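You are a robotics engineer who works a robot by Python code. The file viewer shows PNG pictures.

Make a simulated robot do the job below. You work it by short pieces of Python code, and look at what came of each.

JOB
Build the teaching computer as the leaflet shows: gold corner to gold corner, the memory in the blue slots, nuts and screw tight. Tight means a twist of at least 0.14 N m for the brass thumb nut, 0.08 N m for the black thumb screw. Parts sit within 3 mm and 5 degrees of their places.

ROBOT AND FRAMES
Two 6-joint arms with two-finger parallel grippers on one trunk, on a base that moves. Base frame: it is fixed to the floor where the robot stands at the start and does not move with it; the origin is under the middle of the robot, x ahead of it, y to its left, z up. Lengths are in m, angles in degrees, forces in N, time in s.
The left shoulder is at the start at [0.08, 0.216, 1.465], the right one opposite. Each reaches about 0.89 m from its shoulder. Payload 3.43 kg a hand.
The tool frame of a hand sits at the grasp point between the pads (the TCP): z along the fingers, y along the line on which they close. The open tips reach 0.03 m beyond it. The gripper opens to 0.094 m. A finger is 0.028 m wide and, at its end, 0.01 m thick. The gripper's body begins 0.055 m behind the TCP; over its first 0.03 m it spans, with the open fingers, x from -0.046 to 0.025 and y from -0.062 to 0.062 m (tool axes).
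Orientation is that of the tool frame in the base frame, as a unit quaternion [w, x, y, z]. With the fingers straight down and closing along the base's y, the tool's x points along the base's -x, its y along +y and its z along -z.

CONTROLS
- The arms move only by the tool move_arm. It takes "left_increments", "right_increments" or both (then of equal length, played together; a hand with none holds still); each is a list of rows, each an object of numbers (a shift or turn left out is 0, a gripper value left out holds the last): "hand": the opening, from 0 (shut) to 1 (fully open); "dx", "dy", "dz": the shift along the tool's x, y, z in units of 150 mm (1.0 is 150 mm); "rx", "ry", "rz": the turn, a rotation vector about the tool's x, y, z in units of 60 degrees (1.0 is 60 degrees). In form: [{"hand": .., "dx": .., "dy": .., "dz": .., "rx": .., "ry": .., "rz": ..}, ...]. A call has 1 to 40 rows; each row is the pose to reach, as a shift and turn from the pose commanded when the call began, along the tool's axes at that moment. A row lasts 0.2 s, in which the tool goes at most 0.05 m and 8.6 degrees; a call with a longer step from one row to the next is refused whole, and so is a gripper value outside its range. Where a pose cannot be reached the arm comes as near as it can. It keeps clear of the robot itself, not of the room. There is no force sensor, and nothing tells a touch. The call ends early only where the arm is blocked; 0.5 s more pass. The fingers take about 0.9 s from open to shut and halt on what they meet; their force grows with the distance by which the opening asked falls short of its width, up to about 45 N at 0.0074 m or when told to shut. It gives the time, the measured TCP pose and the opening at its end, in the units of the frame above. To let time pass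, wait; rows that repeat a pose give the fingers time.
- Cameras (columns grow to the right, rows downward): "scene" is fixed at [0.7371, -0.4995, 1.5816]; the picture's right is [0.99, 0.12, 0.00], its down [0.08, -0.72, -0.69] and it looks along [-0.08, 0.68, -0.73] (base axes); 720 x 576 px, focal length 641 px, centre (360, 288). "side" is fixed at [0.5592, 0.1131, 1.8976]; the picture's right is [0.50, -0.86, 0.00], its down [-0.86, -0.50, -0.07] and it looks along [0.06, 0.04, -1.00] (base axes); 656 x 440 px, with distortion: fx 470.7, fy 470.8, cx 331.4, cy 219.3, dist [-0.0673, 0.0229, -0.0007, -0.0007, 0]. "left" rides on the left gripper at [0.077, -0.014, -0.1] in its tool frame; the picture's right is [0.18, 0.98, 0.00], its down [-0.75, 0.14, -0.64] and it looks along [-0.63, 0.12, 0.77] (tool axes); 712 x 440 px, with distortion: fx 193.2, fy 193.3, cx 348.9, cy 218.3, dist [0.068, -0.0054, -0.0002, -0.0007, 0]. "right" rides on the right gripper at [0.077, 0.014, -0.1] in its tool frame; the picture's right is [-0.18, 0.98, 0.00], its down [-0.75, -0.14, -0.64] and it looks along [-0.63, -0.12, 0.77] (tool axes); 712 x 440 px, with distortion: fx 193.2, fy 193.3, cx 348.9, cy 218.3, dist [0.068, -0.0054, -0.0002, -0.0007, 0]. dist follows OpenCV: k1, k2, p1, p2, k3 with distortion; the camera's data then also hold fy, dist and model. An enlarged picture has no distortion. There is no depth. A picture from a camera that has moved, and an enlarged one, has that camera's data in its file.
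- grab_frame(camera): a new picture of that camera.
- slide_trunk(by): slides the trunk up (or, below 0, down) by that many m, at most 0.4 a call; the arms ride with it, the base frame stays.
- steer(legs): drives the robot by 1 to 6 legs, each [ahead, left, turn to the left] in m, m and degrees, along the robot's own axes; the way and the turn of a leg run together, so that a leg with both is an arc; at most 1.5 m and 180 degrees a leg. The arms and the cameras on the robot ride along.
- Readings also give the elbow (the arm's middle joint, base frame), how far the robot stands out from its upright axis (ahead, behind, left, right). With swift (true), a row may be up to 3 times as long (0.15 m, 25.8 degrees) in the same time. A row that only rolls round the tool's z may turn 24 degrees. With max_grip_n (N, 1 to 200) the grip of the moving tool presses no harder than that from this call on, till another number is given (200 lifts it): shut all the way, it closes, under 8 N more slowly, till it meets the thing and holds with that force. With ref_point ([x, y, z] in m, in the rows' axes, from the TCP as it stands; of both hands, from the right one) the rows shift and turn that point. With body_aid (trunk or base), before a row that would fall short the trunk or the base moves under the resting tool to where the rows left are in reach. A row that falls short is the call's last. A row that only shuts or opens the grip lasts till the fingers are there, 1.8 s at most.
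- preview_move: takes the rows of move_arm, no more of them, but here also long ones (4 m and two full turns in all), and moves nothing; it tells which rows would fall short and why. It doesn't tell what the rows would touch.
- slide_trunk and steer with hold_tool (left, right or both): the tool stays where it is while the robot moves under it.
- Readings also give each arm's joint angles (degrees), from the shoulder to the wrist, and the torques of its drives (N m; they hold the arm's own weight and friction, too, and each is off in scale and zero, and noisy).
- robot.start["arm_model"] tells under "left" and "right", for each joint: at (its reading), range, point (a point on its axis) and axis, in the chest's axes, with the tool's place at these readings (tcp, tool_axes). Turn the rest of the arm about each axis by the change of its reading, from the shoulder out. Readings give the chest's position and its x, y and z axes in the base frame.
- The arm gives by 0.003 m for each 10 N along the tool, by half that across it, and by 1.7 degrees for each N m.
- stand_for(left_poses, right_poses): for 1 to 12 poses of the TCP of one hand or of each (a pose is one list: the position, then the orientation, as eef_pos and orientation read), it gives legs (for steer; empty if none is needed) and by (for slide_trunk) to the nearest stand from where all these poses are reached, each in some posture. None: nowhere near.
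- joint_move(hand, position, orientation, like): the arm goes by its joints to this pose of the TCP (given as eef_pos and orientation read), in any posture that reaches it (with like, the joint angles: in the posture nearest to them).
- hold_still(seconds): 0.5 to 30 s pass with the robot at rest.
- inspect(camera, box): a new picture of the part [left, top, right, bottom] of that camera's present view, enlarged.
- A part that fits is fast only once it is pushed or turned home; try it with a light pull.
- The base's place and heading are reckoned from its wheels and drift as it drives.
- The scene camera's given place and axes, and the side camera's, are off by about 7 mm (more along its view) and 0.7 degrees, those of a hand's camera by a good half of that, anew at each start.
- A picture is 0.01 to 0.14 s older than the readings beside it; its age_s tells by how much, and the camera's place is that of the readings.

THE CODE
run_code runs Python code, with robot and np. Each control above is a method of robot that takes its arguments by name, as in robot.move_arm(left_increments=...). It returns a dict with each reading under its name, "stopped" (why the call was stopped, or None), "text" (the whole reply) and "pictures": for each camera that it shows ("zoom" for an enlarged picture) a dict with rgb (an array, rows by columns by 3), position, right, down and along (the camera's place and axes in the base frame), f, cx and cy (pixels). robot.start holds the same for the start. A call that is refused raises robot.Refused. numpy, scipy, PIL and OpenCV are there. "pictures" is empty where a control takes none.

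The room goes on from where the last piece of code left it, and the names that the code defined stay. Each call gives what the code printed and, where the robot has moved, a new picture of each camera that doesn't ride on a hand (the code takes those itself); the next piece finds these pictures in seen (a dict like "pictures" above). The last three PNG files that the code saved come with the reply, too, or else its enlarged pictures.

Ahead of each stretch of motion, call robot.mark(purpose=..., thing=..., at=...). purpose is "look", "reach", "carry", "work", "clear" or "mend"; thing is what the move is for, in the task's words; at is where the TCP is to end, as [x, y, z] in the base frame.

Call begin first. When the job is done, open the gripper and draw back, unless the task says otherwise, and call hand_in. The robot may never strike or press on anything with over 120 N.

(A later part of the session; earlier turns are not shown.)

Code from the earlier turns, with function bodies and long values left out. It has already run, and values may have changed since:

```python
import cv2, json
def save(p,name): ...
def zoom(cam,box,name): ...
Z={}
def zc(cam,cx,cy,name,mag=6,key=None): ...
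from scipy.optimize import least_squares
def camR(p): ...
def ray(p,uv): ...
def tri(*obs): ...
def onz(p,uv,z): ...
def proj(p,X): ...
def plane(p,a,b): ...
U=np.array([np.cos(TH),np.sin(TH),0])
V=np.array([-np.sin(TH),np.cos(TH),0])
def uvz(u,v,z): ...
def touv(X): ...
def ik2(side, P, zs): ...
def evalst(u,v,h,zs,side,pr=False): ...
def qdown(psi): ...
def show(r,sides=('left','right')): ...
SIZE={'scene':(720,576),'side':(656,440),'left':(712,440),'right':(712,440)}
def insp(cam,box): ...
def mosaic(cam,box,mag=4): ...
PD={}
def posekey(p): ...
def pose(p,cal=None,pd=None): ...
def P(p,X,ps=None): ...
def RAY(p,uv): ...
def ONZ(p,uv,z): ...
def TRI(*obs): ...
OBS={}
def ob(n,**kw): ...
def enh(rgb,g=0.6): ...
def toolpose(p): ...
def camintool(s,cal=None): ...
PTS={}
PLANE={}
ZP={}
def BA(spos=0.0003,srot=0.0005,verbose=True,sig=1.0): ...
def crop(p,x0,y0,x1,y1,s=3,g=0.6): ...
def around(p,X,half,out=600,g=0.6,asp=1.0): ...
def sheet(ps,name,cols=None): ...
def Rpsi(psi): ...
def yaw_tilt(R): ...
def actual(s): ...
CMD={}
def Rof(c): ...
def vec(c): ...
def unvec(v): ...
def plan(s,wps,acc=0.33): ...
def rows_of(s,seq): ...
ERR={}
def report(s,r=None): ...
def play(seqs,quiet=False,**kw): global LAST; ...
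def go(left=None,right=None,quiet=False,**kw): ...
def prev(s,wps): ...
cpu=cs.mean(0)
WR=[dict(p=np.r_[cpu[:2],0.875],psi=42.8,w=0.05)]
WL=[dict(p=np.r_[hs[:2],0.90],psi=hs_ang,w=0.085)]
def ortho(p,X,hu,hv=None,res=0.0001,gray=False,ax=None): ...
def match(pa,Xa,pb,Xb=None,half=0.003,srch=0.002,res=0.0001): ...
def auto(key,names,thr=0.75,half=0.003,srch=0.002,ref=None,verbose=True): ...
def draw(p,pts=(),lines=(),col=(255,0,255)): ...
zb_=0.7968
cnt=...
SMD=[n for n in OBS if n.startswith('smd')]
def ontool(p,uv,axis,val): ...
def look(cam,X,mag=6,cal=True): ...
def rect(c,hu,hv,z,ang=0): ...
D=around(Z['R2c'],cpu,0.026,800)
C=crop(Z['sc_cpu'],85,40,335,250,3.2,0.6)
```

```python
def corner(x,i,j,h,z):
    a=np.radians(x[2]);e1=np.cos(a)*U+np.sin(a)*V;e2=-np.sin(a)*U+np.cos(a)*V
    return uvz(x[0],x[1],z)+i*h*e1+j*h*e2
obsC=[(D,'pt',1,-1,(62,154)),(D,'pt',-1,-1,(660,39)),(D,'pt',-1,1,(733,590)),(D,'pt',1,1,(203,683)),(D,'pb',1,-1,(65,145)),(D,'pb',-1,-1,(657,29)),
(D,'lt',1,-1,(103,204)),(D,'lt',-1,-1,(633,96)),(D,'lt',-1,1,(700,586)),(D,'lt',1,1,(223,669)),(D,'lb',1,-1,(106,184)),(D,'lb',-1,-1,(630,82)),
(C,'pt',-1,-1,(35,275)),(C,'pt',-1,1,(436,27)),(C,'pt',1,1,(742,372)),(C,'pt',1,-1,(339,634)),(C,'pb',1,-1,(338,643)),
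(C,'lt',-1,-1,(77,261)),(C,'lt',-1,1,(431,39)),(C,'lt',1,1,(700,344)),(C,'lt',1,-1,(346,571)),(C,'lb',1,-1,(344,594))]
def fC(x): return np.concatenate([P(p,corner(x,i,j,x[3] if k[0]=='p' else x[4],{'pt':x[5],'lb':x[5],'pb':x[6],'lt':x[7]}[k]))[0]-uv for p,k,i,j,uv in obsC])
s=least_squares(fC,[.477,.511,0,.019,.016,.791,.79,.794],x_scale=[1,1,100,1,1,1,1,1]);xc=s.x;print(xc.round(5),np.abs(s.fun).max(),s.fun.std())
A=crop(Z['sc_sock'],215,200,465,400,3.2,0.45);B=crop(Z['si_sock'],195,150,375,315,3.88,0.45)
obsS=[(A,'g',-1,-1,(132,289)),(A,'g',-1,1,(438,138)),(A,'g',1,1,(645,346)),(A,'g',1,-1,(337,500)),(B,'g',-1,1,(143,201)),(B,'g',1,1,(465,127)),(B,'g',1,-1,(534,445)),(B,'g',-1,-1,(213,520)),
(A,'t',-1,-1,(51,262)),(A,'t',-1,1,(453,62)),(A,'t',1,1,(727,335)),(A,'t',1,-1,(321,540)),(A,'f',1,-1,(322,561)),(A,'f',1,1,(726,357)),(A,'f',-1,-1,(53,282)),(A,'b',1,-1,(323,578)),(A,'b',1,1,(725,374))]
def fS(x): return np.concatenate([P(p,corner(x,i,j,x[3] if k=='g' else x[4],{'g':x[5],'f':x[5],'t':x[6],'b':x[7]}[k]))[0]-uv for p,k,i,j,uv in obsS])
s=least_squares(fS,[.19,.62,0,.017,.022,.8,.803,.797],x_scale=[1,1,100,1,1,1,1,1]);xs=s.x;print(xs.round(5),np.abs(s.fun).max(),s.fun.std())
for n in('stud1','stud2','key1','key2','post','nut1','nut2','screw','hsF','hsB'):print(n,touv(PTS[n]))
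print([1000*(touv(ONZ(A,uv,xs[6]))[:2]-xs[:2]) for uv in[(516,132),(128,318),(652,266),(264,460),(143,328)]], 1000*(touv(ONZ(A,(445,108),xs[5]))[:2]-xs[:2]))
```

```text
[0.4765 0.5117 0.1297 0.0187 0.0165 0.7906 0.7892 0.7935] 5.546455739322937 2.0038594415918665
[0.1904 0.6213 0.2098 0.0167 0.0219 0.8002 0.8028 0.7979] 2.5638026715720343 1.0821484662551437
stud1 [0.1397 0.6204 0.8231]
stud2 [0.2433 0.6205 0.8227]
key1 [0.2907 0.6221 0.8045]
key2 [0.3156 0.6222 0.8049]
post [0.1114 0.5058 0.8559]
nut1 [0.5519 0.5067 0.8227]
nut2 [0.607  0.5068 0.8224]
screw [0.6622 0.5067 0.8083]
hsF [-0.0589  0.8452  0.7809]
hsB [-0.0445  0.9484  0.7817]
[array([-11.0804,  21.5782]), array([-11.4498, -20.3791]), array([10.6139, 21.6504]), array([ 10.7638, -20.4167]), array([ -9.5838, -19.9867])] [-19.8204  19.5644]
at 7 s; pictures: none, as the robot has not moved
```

```python
_plan=plan
def plan(s,wps,acc=0.33):
    # the opening is stepped at the start of the segment that names it
    w0=CMD[s]['w'];ws=[w0]
    for w in wps: ws.append(w.get('w',ws[-1]))
    seq=_plan_idx(s,wps,acc)
    for c in seq:
        i=int(np.clip(np.ceil(c['w']/1e-7-0.02),1,len(wps)));f=c['w']/1e-7-(i-1)
        c['w']=ws[i] if f>=wps[i-1].get('wat',0) or c is seq[-1] else ws[i-1]
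    return seq
def _plan_idx(s,wps,acc):
    keep=CMD[s];CMD[s]=dict(keep,w=0.0)
    try: return _plan(s,[dict(w,w=(i+1)*1e-7) for i,w in enumerate(wps)],acc)
    finally: CMD[s]=keep
def aim(s,p,psi=None,tilt=True,**kw):
    e=ERR[s];d=dict(p=np.array(p,float)-e['p'],**kw)
    if psi is not None: d['psi']=psi-e['psi']
    if tilt: d['t']=-e['t']
    return d
cpu=uvz(xc[0],xc[1],xc[7])
tgt=np.r_[cpu[:2],0.7906+0.03+0.0012]
robot.mark(purpose='reach',thing='processor',at=tgt.tolist())
r=go(right=[aim('right',tgt,42.93,w=0.042,v=0.02)])
Z['R3']=mosaic('right',[270,110,430,220],6);Z['sc3']=look('scene',cpu)
sheet([around(Z['R3'],cpu,0.034,800),around(Z['sc3'],cpu,0.034,800)],'a.png')
```

```text
t 8.6 rows 4
right at [ 0.7005 -0.0011  0.8224] uv [0.4767 0.5133] psi 42.72 tilt [ 0.33 -0.27] | err mm [0.23 0.53 0.16] dpsi -0.31 | read-pic [-1.6 -0.5 -0.3] w 0.0418 
   q [-21.1, 2.6, 0.0, 94.7, 0.1, -96.9, -11.6] tau [-0.38, 10.68, 0.59, 6.56, 0.3, 0.05, -0.04] chestz 1.3841
at 9 s; pictures: scene, side, a.png
```

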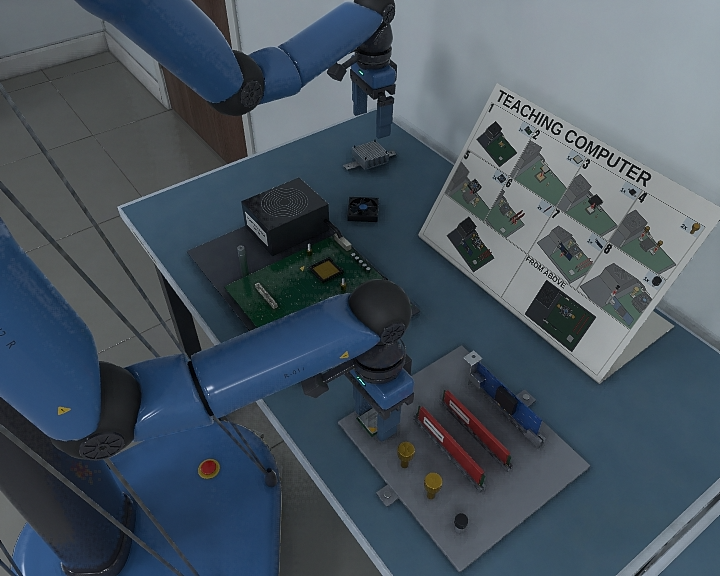

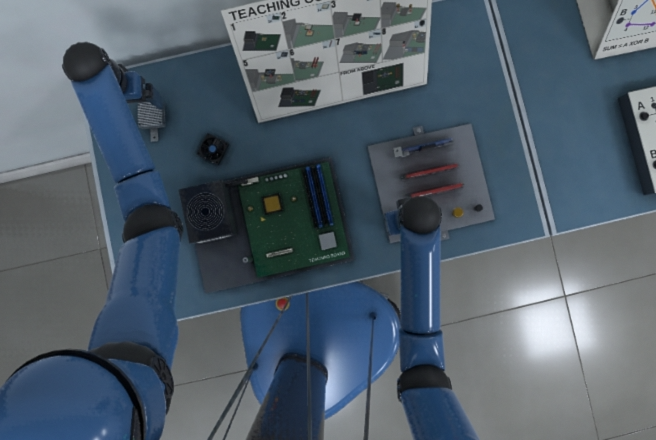

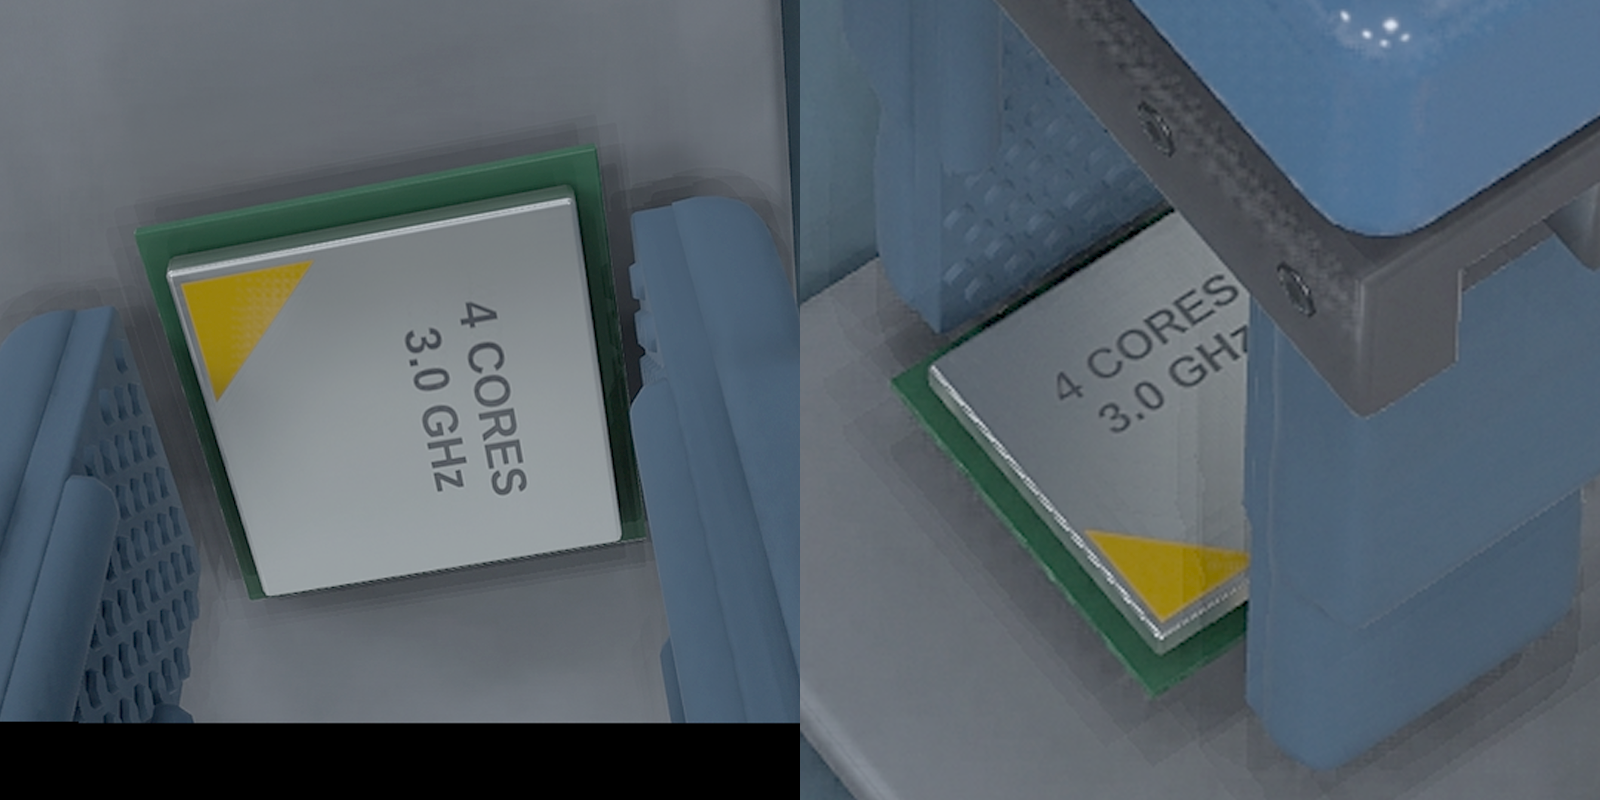

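```python
LID=['lid%d'%i for i in range(4)]
auto('R3',LID,half=0.005,srch=0.003,thr=0.6,ref='R2')
E=around(Z['R3'],cpu,0.034,800);F_=around(Z['sc3'],cpu,0.034,800)
Z['R3e']=E;Z['sc3e']=F_
for n,a,b in[('pcbFL',(598,153),(91,379)),('pcbFR',(135,238),(355,690))]: ob(n,R3e=a,sc3e=b)
Z['R2d']=D;Z['scC']=C
ob('pcbFL',R2d=(660,39),scC=(35,275));ob('pcbFR',R2d=(62,154),scC=(339,634))
rw=BA()
for k,d in PD.items(): print(k[0],np.degrees(d[:3]),1000*d[3:])
X,e=TRI((E,(632,213)),(F_,(141,335)));print('pad corner',touv(X),e,'pcb',touv(PTS['pcbFL']),touv(PTS['pcbFR']),ZP)
o,R=toolpose(E);print('tool',touv(o),'corner in tool',R.T@(X-o))
def pads(o,R,w,th=0.01):
    L=[]
    for sg in(-1,1):
        L.append([o+R@np.array([x,sg*(w/2+y),0.03]) for x,y in((.014,0),(-.014,0),(-.014,th),(.014,th),(.014,0))])
        L.append([o+R@np.array([.014,sg*w/2,z]) for z in(0.03,0.015)])
    return L
L=pads(o,R,0.0418)
sheet([draw(E,lines=L),draw(F_,lines=L)],'a.png')
```

```text
R3 4 mean shift mm [-0.38  1.56] sd [0.1  0.08] ['lid0', 'lid1', 'lid2', 'lid3']
scene rot [ 0.51  0.   -0.19] pos [-0.79  1.56  3.94] sd [0.07 0.07 0.06] [1.25 1.35 1.25]
side rot [-0.41  0.05 -0.02] pos [4.53 2.41 0.04] sd [0.19 0.16 0.06] [3.2  3.63 1.4 ]
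left rot [-0.24 -0.03 -0.08] pos [-4.08  0.6  -3.75] sd [0.23 0.11 0.08] [0.51 0.73 0.88]
right rot [-0.08 -0.06  0.04] pos [1.44 2.11 0.12] sd [0.15 0.11 0.08] [0.5  0.58 0.84]
rms {'sc_sock': (65, 0.11), 'si_sock': (64, 0.19), 'sc_pci': (49, 0.06), 'si_pci': (26, 0.14), 'sc_dimm': (31, 0.16), 'si_dimm': (4, 0.67), 'sc_cpu': (7, 0.36), 'si_cpu': (9, 0.32), 'R1': (14, 0.83), 'R2': (14, 0.63), 'sc_screw': (2, 0.26), 'sc_card': (2, 0.21), 'si_ram': (2, 0.17), 'sc_ram': (8, 0.44), 'L1': (20, 0.28), 'si_hs': (7, 0.35), 'sc_fan': (5, 0.25), 'sc_hs': (2, 0.41), 'L2': (2, 0.45), 'sc_chip': (33, 0.08), 'si_chip': (1, 0.11), 'R3': (4, 0.31), 'R3e': (2, 0.41), 'sc3e': (2, 0.87), 'R2d': (2, 1.0), 'scC': (2, 0.75)}
bad []
planes {'board': np.float64(0.7981056413707845), 'lid': np.float64(0.7947349761759519)}
left cam in tool [ 0.0782 -0.0188 -0.1033]
right cam in tool [ 0.0751  0.0155 -0.1013]
left [ 0.0096 -0.0171  0.0008] [0.4588 0.2716 0.2134]
right [0.0122 0.0025 0.0039] [-0.2149  0.279   0.3002]
left [-0.0083  0.0083  0.0005] [-0.2408 -0.2352 -0.0309]
right [ 0.0008 -0.0079 -0.0032] [ 0.3222  0.3125 -0.2827]
right [-0.0145  0.0071 -0.0011] [-0.3014 -0.6152 -0.193 ]
pad corner [0.4551 0.5    0.7887] [0.06, 0.06] pcb [0.4573 0.4933 0.7911] [0.4949 0.4932 0.7915] {'board': np.float64(0.7981056413707845), 'lid': np.float64(0.7947349761759519)}
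tool [0.477  0.5126 0.8221] corner in tool [0.0129 0.0219 0.0333]
at 9 s; pictures: a.png
```

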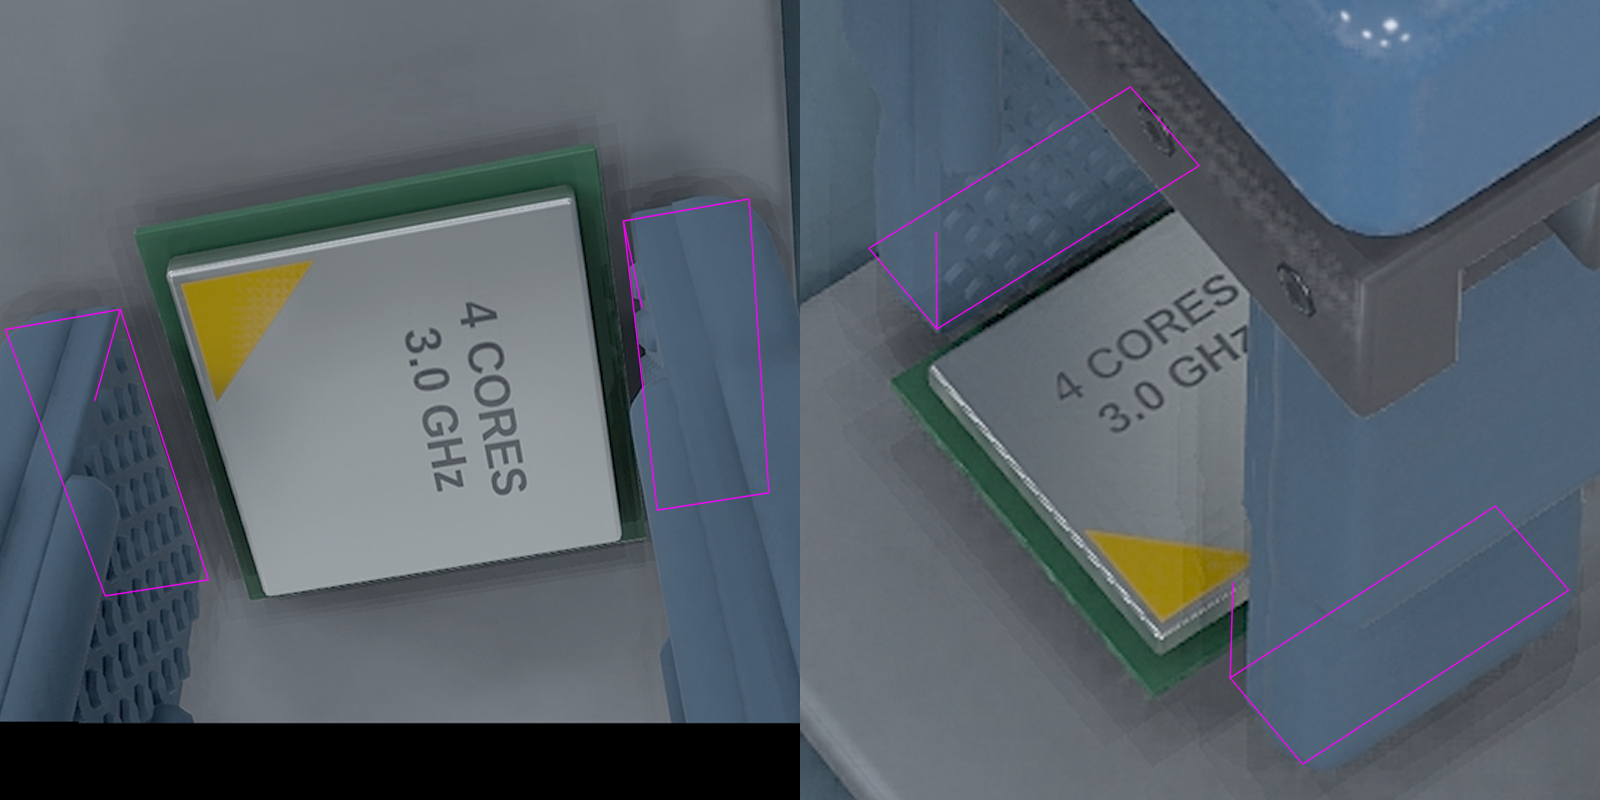

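```python
cs=[]
for k,w in(('R1',0.0941),('R2',0.055),('R3',0.0418)):
    for sg in(-1,1):
        c=P(Z[k],np.array([0.0135,sg*(w/2+0.0005),0.03]),camintool('right'))[0];h=Z[k]['f']*0.05
        cs.append(crop(Z[k],c[0]-h,c[1]-h,c[0]+h,c[1]+h,400/(2*h),0.45))
sheet(cs,'a.png',cols=4)
cl=[]
for k,w in(('L1',0.0942),('L2',0.086)):
    for sg in(-1,1):
        c=P(Z[k],np.array([0.0135,sg*(w/2+0.0005),0.03]),camintool('left'))[0];h=Z[k]['f']*0.05
        cl.append(crop(Z[k],c[0]-h,c[1]-h,c[0]+h,c[1]+h,400/(2*h),0.45))
sheet(cl,'b.png',cols=4)
```

```text
at 9 s; pictures: a.png, b.png
```

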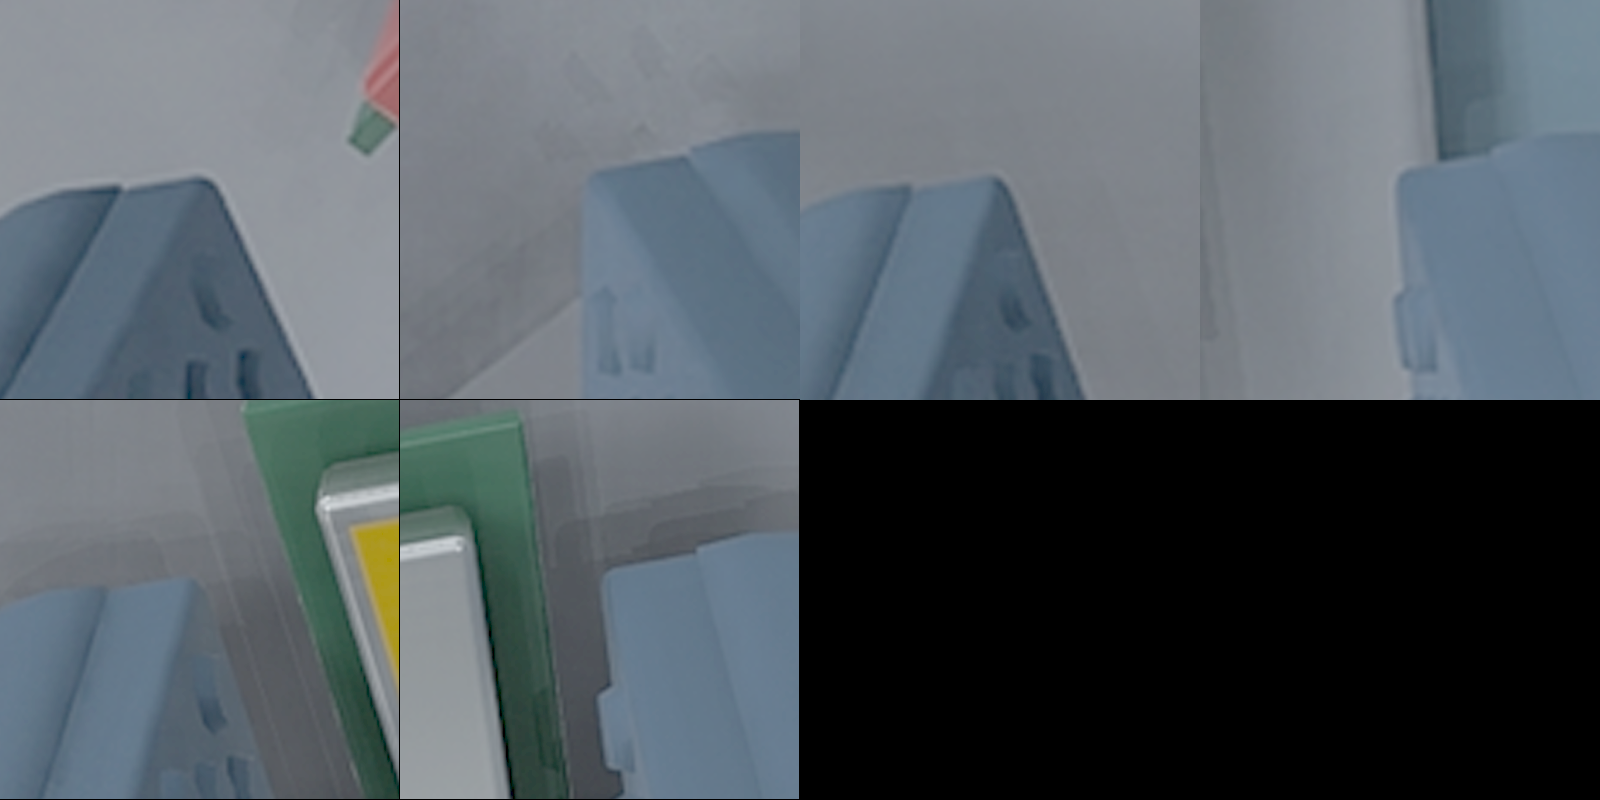

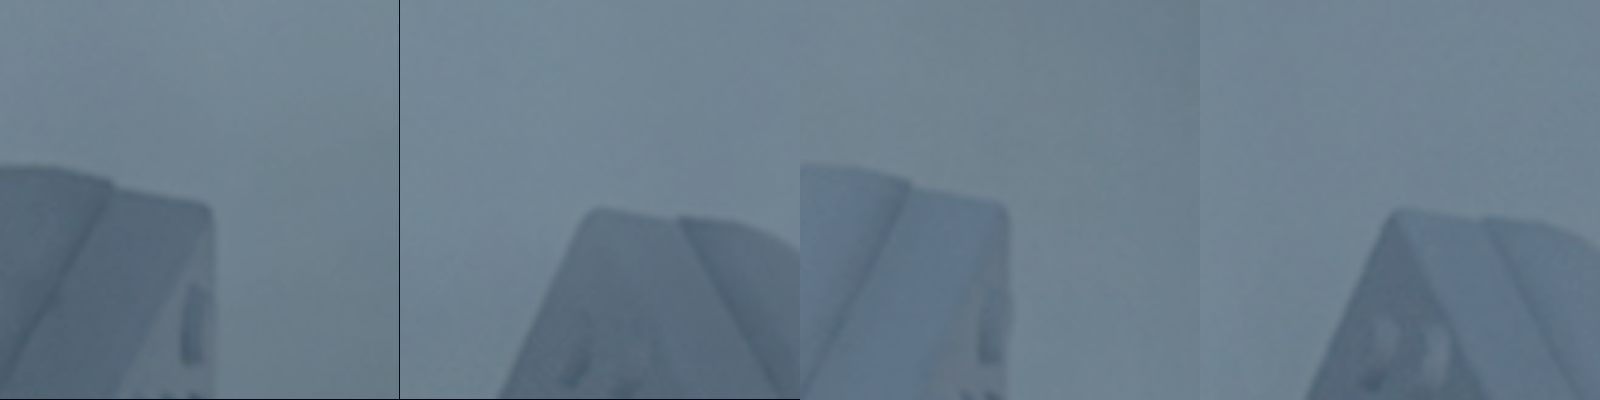

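```python
ws=[0.0941,0.055,0.0418]
cor=[(212,175),(183,173),(202,174),(196,171),(200,175),(201,171)];jun=[(122,187),(290,154),(112,187),(293,154),(107,187),(298,153)]
for name,pk in(('corner',cor),('junction',jun)):
    Y=np.array([ontool(c,uv,2,0.03) for c,uv in zip(cs,pk)]);gap=Y[1::2,1]-Y[::2,1];k,b=np.polyfit(ws,gap,1)
    print(name,Y.round(5).tolist(),'k',k,'delta',b/k,'res',gap-np.polyval([k,b],ws),'tip z',camintool('right')[0][2]+(0.03-camintool('right')[0][2])/k)
```

```text
corner [[0.01438, -0.04671, 0.03], [0.01457, 0.04697, 0.03], [0.01447, -0.0276, 0.03], [0.01457, 0.02794, 0.03], [0.01444, -0.02111, 0.03], [0.01455, 0.02155, 0.03]] k 0.9754977596895489 delta 0.0019331175845427229 res [-0.  0. -0.] tip z 0.03329698055290892
junction [[0.01453, -0.05015, 0.03], [0.01457, 0.0505, 0.03], [0.01458, -0.03095, 0.03], [0.01457, 0.03125, 0.03], [0.01461, -0.02453, 0.03], [0.01458, 0.0249, 0.03]] k 0.9802429494746501 delta 0.008553227644260928 res [ 0.     -0.0001  0.0001] tip z 0.0326456065069588
at 9 s; pictures: none, as the robot has not moved
```

```python
TOBS=[]
for i,(c,uv) in enumerate(zip(cs,cor)):
    Z['tipR%d'%i]=c;TOBS.append(('tipR%d'%i,(0.014,(-1,1)[i%2]*(ws[i//2]/2+0.00095),0.03),uv,3))
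for i,(c,uv) in enumerate(zip(cl,[(215,205),(190,205),(209,205),(195,207)])):
    Z['tipL%d'%i]=c;TOBS.append(('tipL%d'%i,(0.014,(-1,1)[i%2]*([0.0942,0.086][i//2]/2+0.00095),0.03),uv,3))
TOBS+=[('R1',(-0.014,-0.048,0.03),(590,800),2),('R2',(-0.014,-0.02845,0.03),(606,826),2),('L1',(-0.014,0.04805,0.03),(1055,812),2),('L2',(-0.014,0.04395,0.03),(702,722),2)]
FOBS=[('sc3e','R3e',(0.014,0.02185,0.03),(141,335),3)]
_BA=BA
def BA(spos=0.0007,srot=0.002,**k): return _BA(spos,srot,**k)
BA(sig=4,verbose=False);rw=BA()
for k,d in PD.items(): print(k[0],np.degrees(d[:3]),1000*d[3:])
for k,Xt,uv,s in TOBS: print(k,(P(Z[k],np.array(Xt),camintool(Z[k]['cam']))[0]-uv).round(1),end=' ')
s=least_squares(fC,xc,x_scale=[1,1,100,1,1,1,1,1]);xc=s.x;print('\ncpu',xc.round(5),np.abs(s.fun).max(),s.fun.std())
s=least_squares(fS,xs,x_scale=[1,1,100,1,1,1,1,1]);xs=s.x;print('sock',xs.round(5))
o,R=toolpose(E);print('tool',touv(o),'tip',touv(o+R@[0,0,0.03]),yaw_tilt(R))
print(touv(PTS['pcbFL']),touv(PTS['pcbFR']))
L=pads(o,R,0.0437,0.009)
sheet([draw(E,lines=L),draw(F_,lines=L)],'a.png')
```

```text
scene rot [ 0.47 -0.01 -0.21] pos [-1.74 -0.7   2.35] sd [0.06 0.07 0.06] [1.24 1.14 1.43]
side rot [-0.44  0.14 -0.04] pos [ 2.7   2.81 -1.94] sd [0.19 0.15 0.07] [3.14 3.74 1.51]
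left rot [-0.14 -0.09 -0.17] pos [-3.93  0.9  -6.58] sd [0.24 0.15 0.08] [0.46 0.63 0.24]
right rot [-0.03 -0.04  0.08] pos [ 1.34  3.53 -2.96] sd [0.16 0.13 0.07] [0.36 0.43 0.19]
rms {'sc_sock': (65, 0.11), 'si_sock': (64, 0.18), 'sc_pci': (49, 0.05), 'si_pci': (26, 0.12), 'sc_dimm': (31, 0.15), 'si_dimm': (4, 0.69), 'sc_cpu': (7, 0.35), 'si_cpu': (9, 0.32), 'R1': (14, 0.74), 'R2': (14, 0.6), 'sc_screw': (2, 0.29), 'sc_card': (2, 0.07), 'si_ram': (2, 0.07), 'sc_ram': (8, 0.44), 'L1': (20, 0.23), 'si_hs': (7, 0.27), 'sc_fan': (5, 0.25), 'sc_hs': (2, 0.39), 'L2': (2, 0.36), 'sc_chip': (33, 0.08), 'si_chip': (1, 0.11), 'R3': (4, 0.3), 'R3e': (2, 0.42), 'sc3e': (2, 0.87), 'R2d': (2, 1.08), 'scC': (2, 0.75)}
bad []
planes {'board': np.float64(0.8009303253388722), 'lid': np.float64(0.7977181725337308)}
left cam in tool [ 0.0798 -0.0189 -0.1056]
right cam in tool [ 0.076   0.0156 -0.1045]
left [ 0.049  -0.0765 -0.0167] [0.8893 0.3705 0.3778]
right [-0.0001 -0.0055  0.0473] [-0.3319 -0.0764  0.3878]
left [-0.0122  0.0046  0.0081] [-0.2233 -0.2739  0.2891]
right [-0.0411 -0.0235  0.0279] [ 0.2413  0.5336 -0.7446]
right [-0.044   0.0244  0.0377] [-0.4302 -0.4956 -0.3078]
tipR0 [-0.5 -2.1] tipR1 [1.6 0.9] tipR2 [ 0.  -0.1] tipR3 [0.4 1.6] tipR4 [-1.3 -0.8] tipR5 [-0.9  1.2] tipL0 [-1.7  0.3] tipL1 [2.1 0.2] tipL2 [2.  0.1] tipL3 [-1.2 -1.7] R1 [ 1.9 -0.1] R2 [0.3 1.1] L1 [-2.1  0.3] L2 [-1.1  0.7] 
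cpu [0.4757 0.5108 0.1725 0.0187 0.0164 0.7944 0.793  0.7973] 4.416126732618068 1.7199422975829741
sock [0.1901 0.6201 0.2366 0.0167 0.0218 0.8039 0.8065 0.8016]
tool [0.4768 0.5125 0.822 ] tip [0.4768 0.5127 0.792 ] (np.float64(42.75642310772955), array([ 0.2891, -0.2432]))
[0.457  0.4922 0.7941] [0.4946 0.4922 0.7945]
at 9 s; pictures: a.png
```

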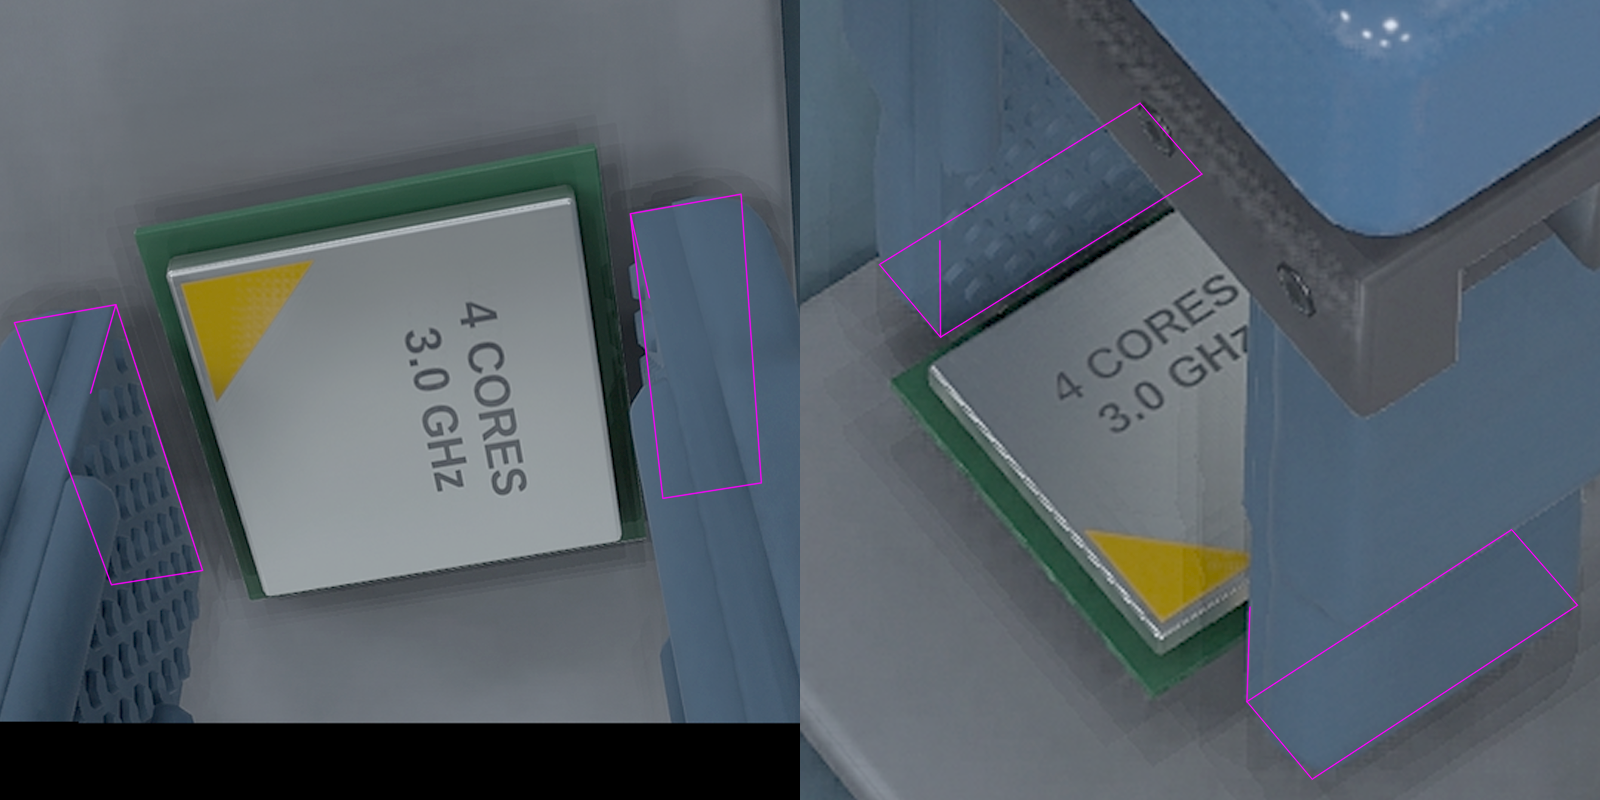

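```python
def rel(s,du=0,dv=0,dz=0,dpsi=0,**kw):
    c=CMD[s];return dict(p=c['p']+uvz(du,dv,dz),psi=c['psi']+dpsi,**kw)
def localfit(p,obs,srot=0.002,spos=0.001,sig=0.5):
    # obs: list of (pic, X, uv), all taken at one hand pose
    k=posekey(p)
    def f(d):
        pd={k:d};return np.concatenate([(P(q,X,pose(q,None,pd))[0]-uv)/sig for q,X,uv in obs]+[d[:3]/srot,d[3:]/spos])
    s=least_squares(f,PD.get(k,np.zeros(6)),x_scale=1e-3,loss='soft_l1',f_scale=2);PD[k]=s.x;e=s.fun[:-6]*sig
    o,R=toolpose(p);print('localfit n',len(obs),'rms',e.std().round(2),'corr',np.degrees(s.x[:3]).round(2),(1000*s.x[3:]).round(2),'tool uvz',touv(o).round(5),'yaw/tilt',np.round(yaw_tilt(R)[0],2),yaw_tilt(R)[1].round(2))
    return o,R
def locate(key,names,**kw):
    got=auto(key,names,**kw)
    return localfit(Z[key],[(Z[key],PTS[n],OBS[n][key]) for n,_,_ in got])
r=go(right=[rel('right',-0.0010,-0.0016,0.0029,0.15,t=np.zeros(2))])
Z['R4']=mosaic('right',[270,110,430,220],6);Z['sc4']=look('scene',cpu)
o,R=locate('R4',LID,half=0.005,srch=0.003,thr=0.6,ref='R')
E=around(Z['R4'],cpu,0.034,700);F_=around(Z['sc4'],cpu,0.034,700)
L=pads(o,R,0.0437,0.009)
sheet([draw(E,lines=L),draw(F_,lines=L)],'a.png')
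```

```text
t 9.1 rows 1
right at [ 0.6962 -0.0011  0.8236] uv [0.4739 0.5101] psi 43.18 tilt [ 0.28 -0.23] | err mm [-2.21  0.82 -1.52] dpsi -0.00 | read-pic [ 0.7 -1.1  1.3] w 0.0418 
   q [-21.3, 2.2, 0.0, 95.6, 0.1, -97.4, -11.9] tau [-0.68, 9.71, 0.74, 7.47, 0.32, 0.05, -0.03] chestz 1.3841
R4 4 mean shift mm [-1.2  -0.61] sd [0.26 0.02] ['lid0', 'lid1', 'lid2', 'lid3']
localfit n 4 rms 1.01 corr [-0.07 -0.02  0.09] [ 0.37 -0.89  1.76] tool uvz [0.4748 0.5097 0.8253] yaw/tilt 43.27 [ 0.22 -0.26]
at 9 s; pictures: scene, side, a.png
```

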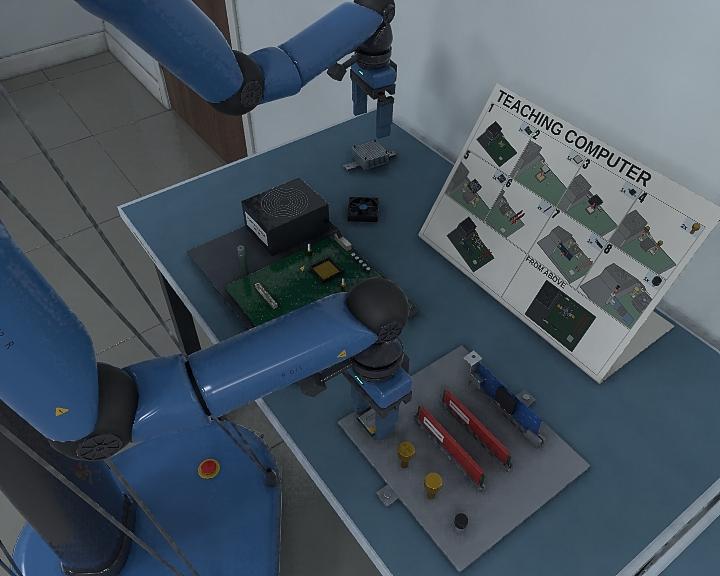

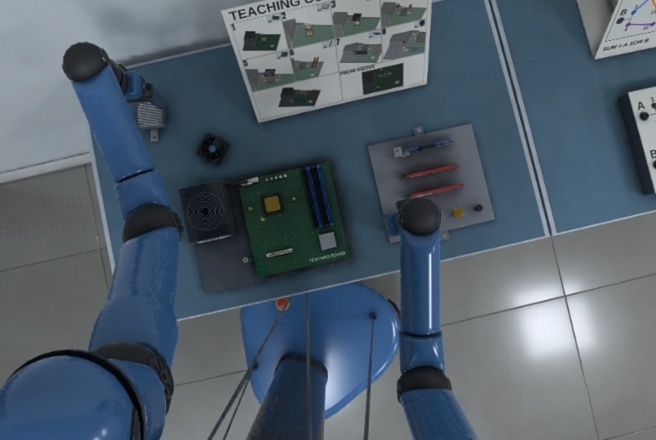

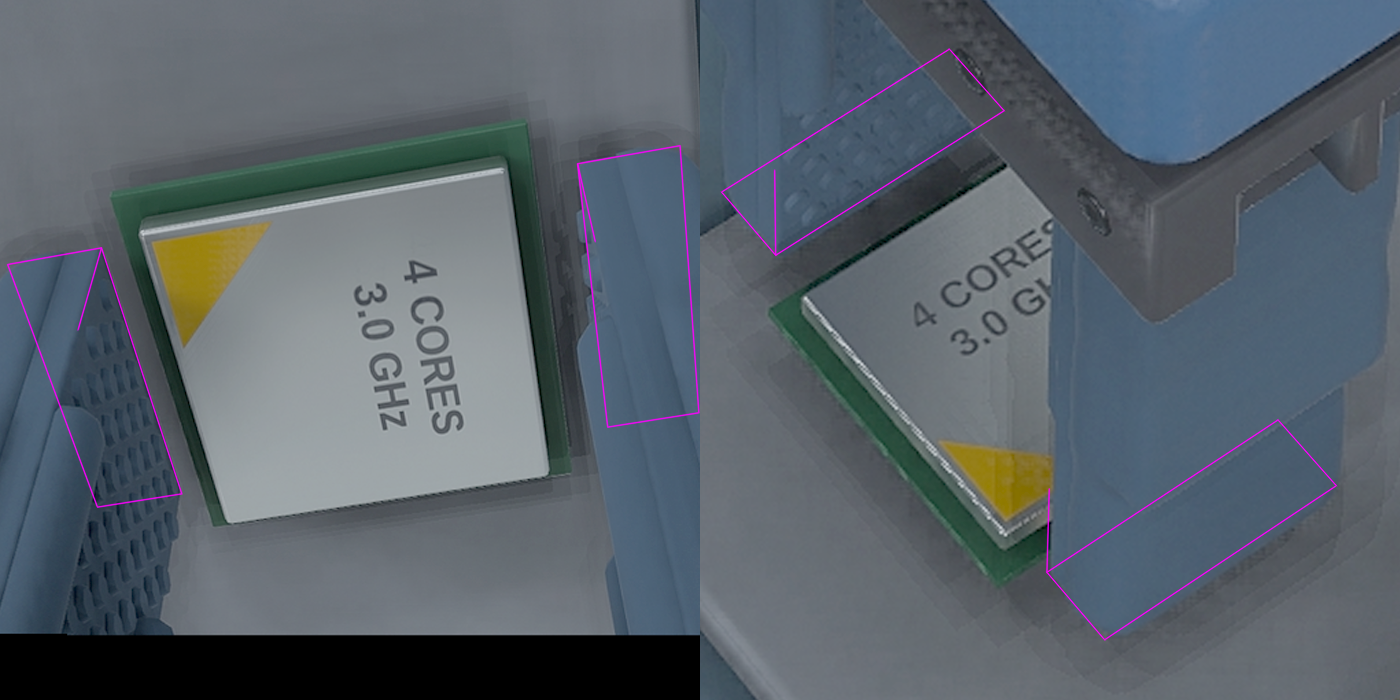

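```python
Xc=o+R@np.array([0.014,0.02185,0.03])
a=around(Z['sc4'],Xc,0.008,500,0.45);b=around(Z['sc3'],toolpose(Z['R3'])[0]+toolpose(Z['R3'])[1]@np.array([0.014,0.02185,0.03]),0.008,500,0.45);c=around(Z['R4'],Xc,0.008,500,0.45)
sheet([draw(a,[Xc,PTS['pcbFL']]),draw(b,[toolpose(Z['R3'])[0]+toolpose(Z['R3'])[1]@np.array([0.014,0.02185,0.03]),PTS['pcbFL']]),draw(c,[Xc,PTS['pcbFL']])],'a.png')
```

```text
at 9 s; pictures: a.png
```

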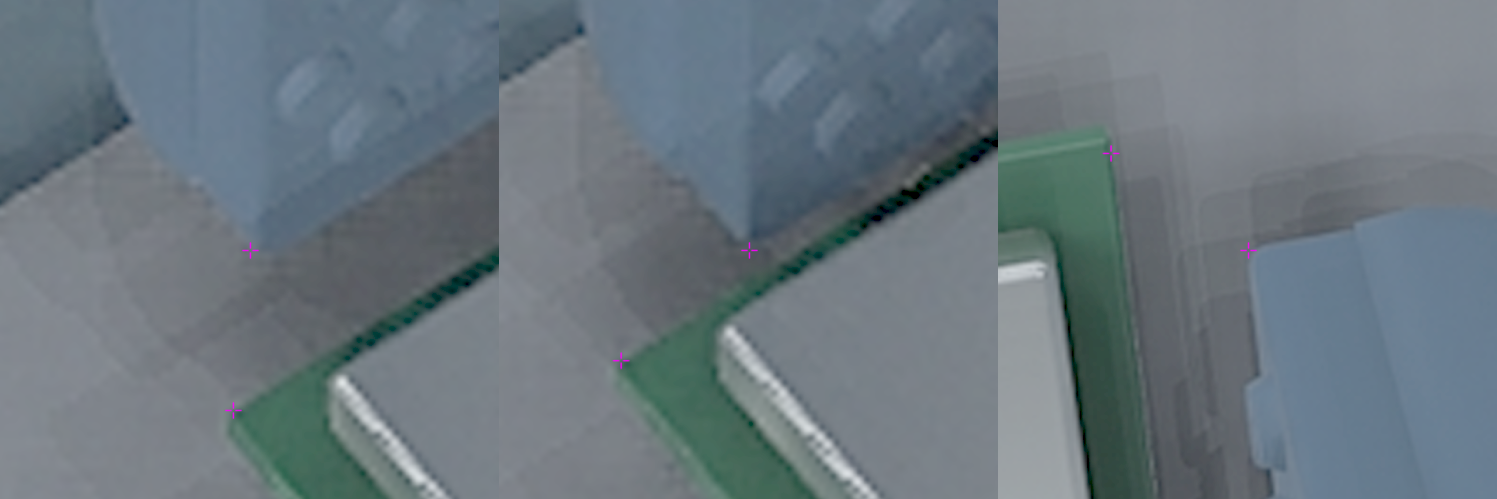

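```python
def grip(s,w,n=None,quiet=False):
    kw={} if n is None else dict(max_grip_n=n)
    return play({s:[dict(CMD[s],w=w)]},quiet,**kw)
r=grip('right',0.0,7.5)
Z['R5']=mosaic('right',[270,110,430,220],6);Z['sc5']=look('scene',cpu)
sheet([around(Z['R5'],cpu,0.034,700),around(Z['sc5'],cpu,0.034,700)],'a.png')
```

```text
t 10.1 rows 1
right at [ 0.6968 -0.0026  0.8241] uv [0.4753 0.5095] psi 43.21 tilt [-0.22  0.22] | err mm [-1.62 -0.61 -1.01] dpsi 0.03 | read-pic [0.1 0.9 0.6] w 0.0371 
   q [-21.3, 2.5, 0.0, 95.2, -0.1, -97.9, -11.9] tau [-0.23, 10.73, 0.67, 7.02, 0.29, 0.04, -0.04] chestz 1.3841
at 10 s; pictures: scene, side, a.png
```

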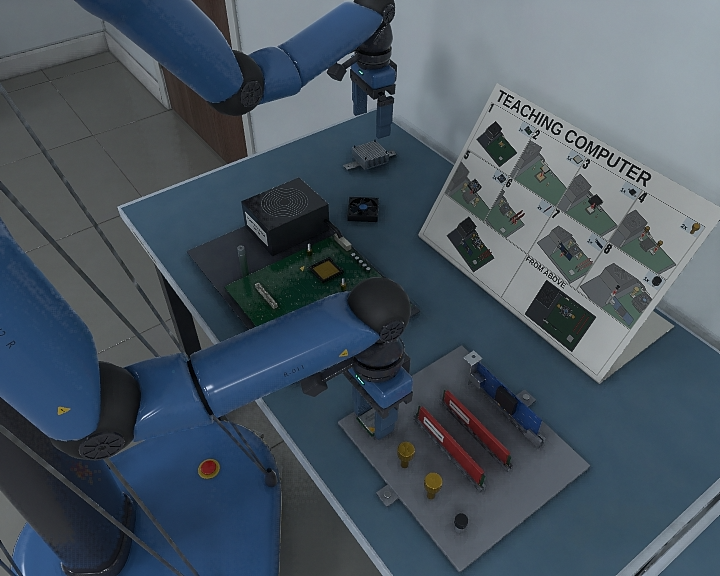

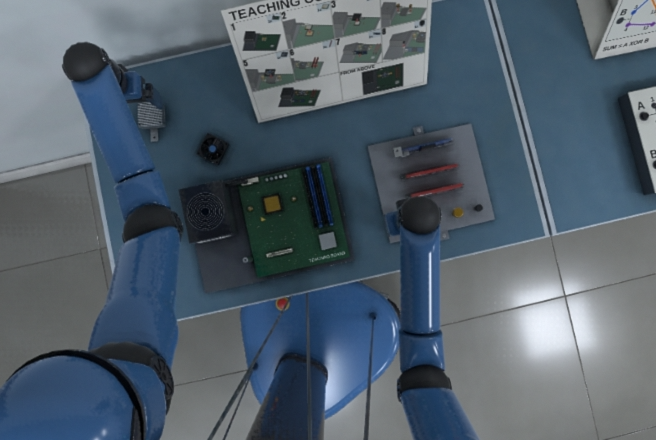

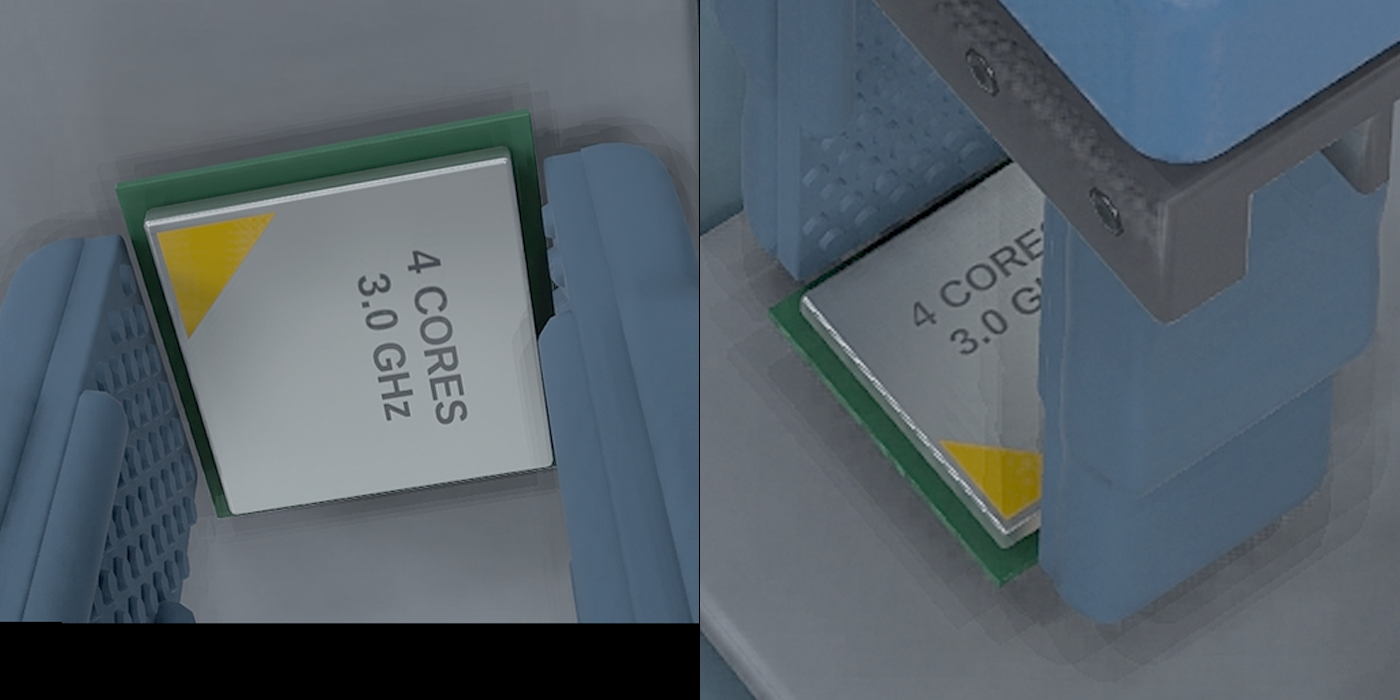

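```python
o,R=locate('R5',LID,half=0.005,srch=0.003,thr=0.6,ref='R')
Xc=o+R@np.array([0.014,0.0371/2+0.00095,0.03])
a5=around(Z['sc5'],Xc,0.008,500,0.45);c5=around(Z['R5'],Xc,0.008,500,0.45)
Xd=o+R@np.array([0.014,-0.0371/2-0.00095,0.03])
b5=around(Z['sc5'],Xd,0.008,500,0.45)
sheet([draw(a5,[Xc,PTS['pcbFL']]),draw(b5,[Xd,PTS['pcbFR']]),draw(c5,[Xc,PTS['pcbFL']])],'a.png')
print(touv(Xc),touv(Xd))
```

```text
R5 4 mean shift mm [-0.68 -0.89] sd [0.34 0.04] ['lid0', 'lid1', 'lid2', 'lid3']
localfit n 4 rms 1.5 corr [-0.04 -0.02  0.07] [ 0.23 -0.3   1.77] tool uvz [0.4757 0.5095 0.8258] yaw/tilt 43.28 [-0.27  0.2 ]
[0.4563 0.4951 0.7959] [0.4953 0.4955 0.7959]
at 10 s; pictures: a.png
```

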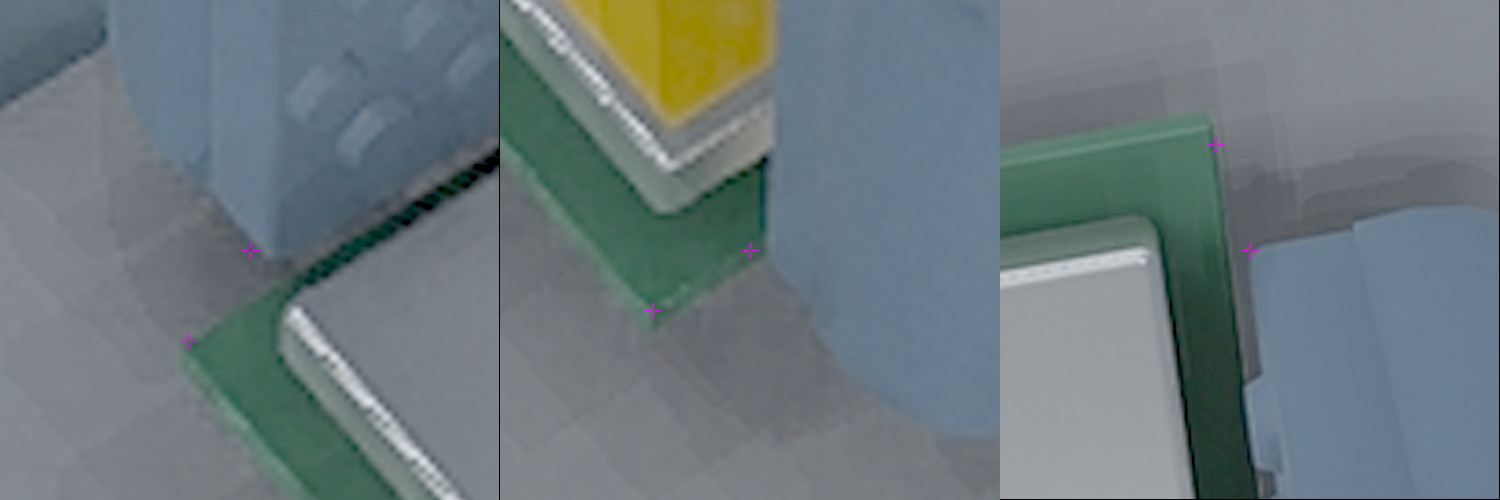

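```python
r=grip('right',0.0,16)
Z['R6']=mosaic('right',[270,110,430,220],6);Z['sc6']=look('scene',cpu)
sheet([around(Z['R6'],cpu,0.034,700),around(Z['sc6'],cpu,0.034,700)],'a.png')
```

```text
t 10.6 rows 1
right at [ 0.6969 -0.0025  0.824 ] uv [0.4753 0.5096] psi 43.21 tilt [-0.24  0.23] | err mm [-1.54 -0.54 -1.14] dpsi 0.03 | read-pic [0.1 0.9 0.6] w 0.0369 
   q [-21.3, 2.6, 0.0, 95.1, -0.1, -97.9, -11.9] tau [-0.94, 10.81, 0.93, 6.67, 0.33, 0.04, -0.07] chestz 1.3841
at 11 s; pictures: scene, side, a.png
```

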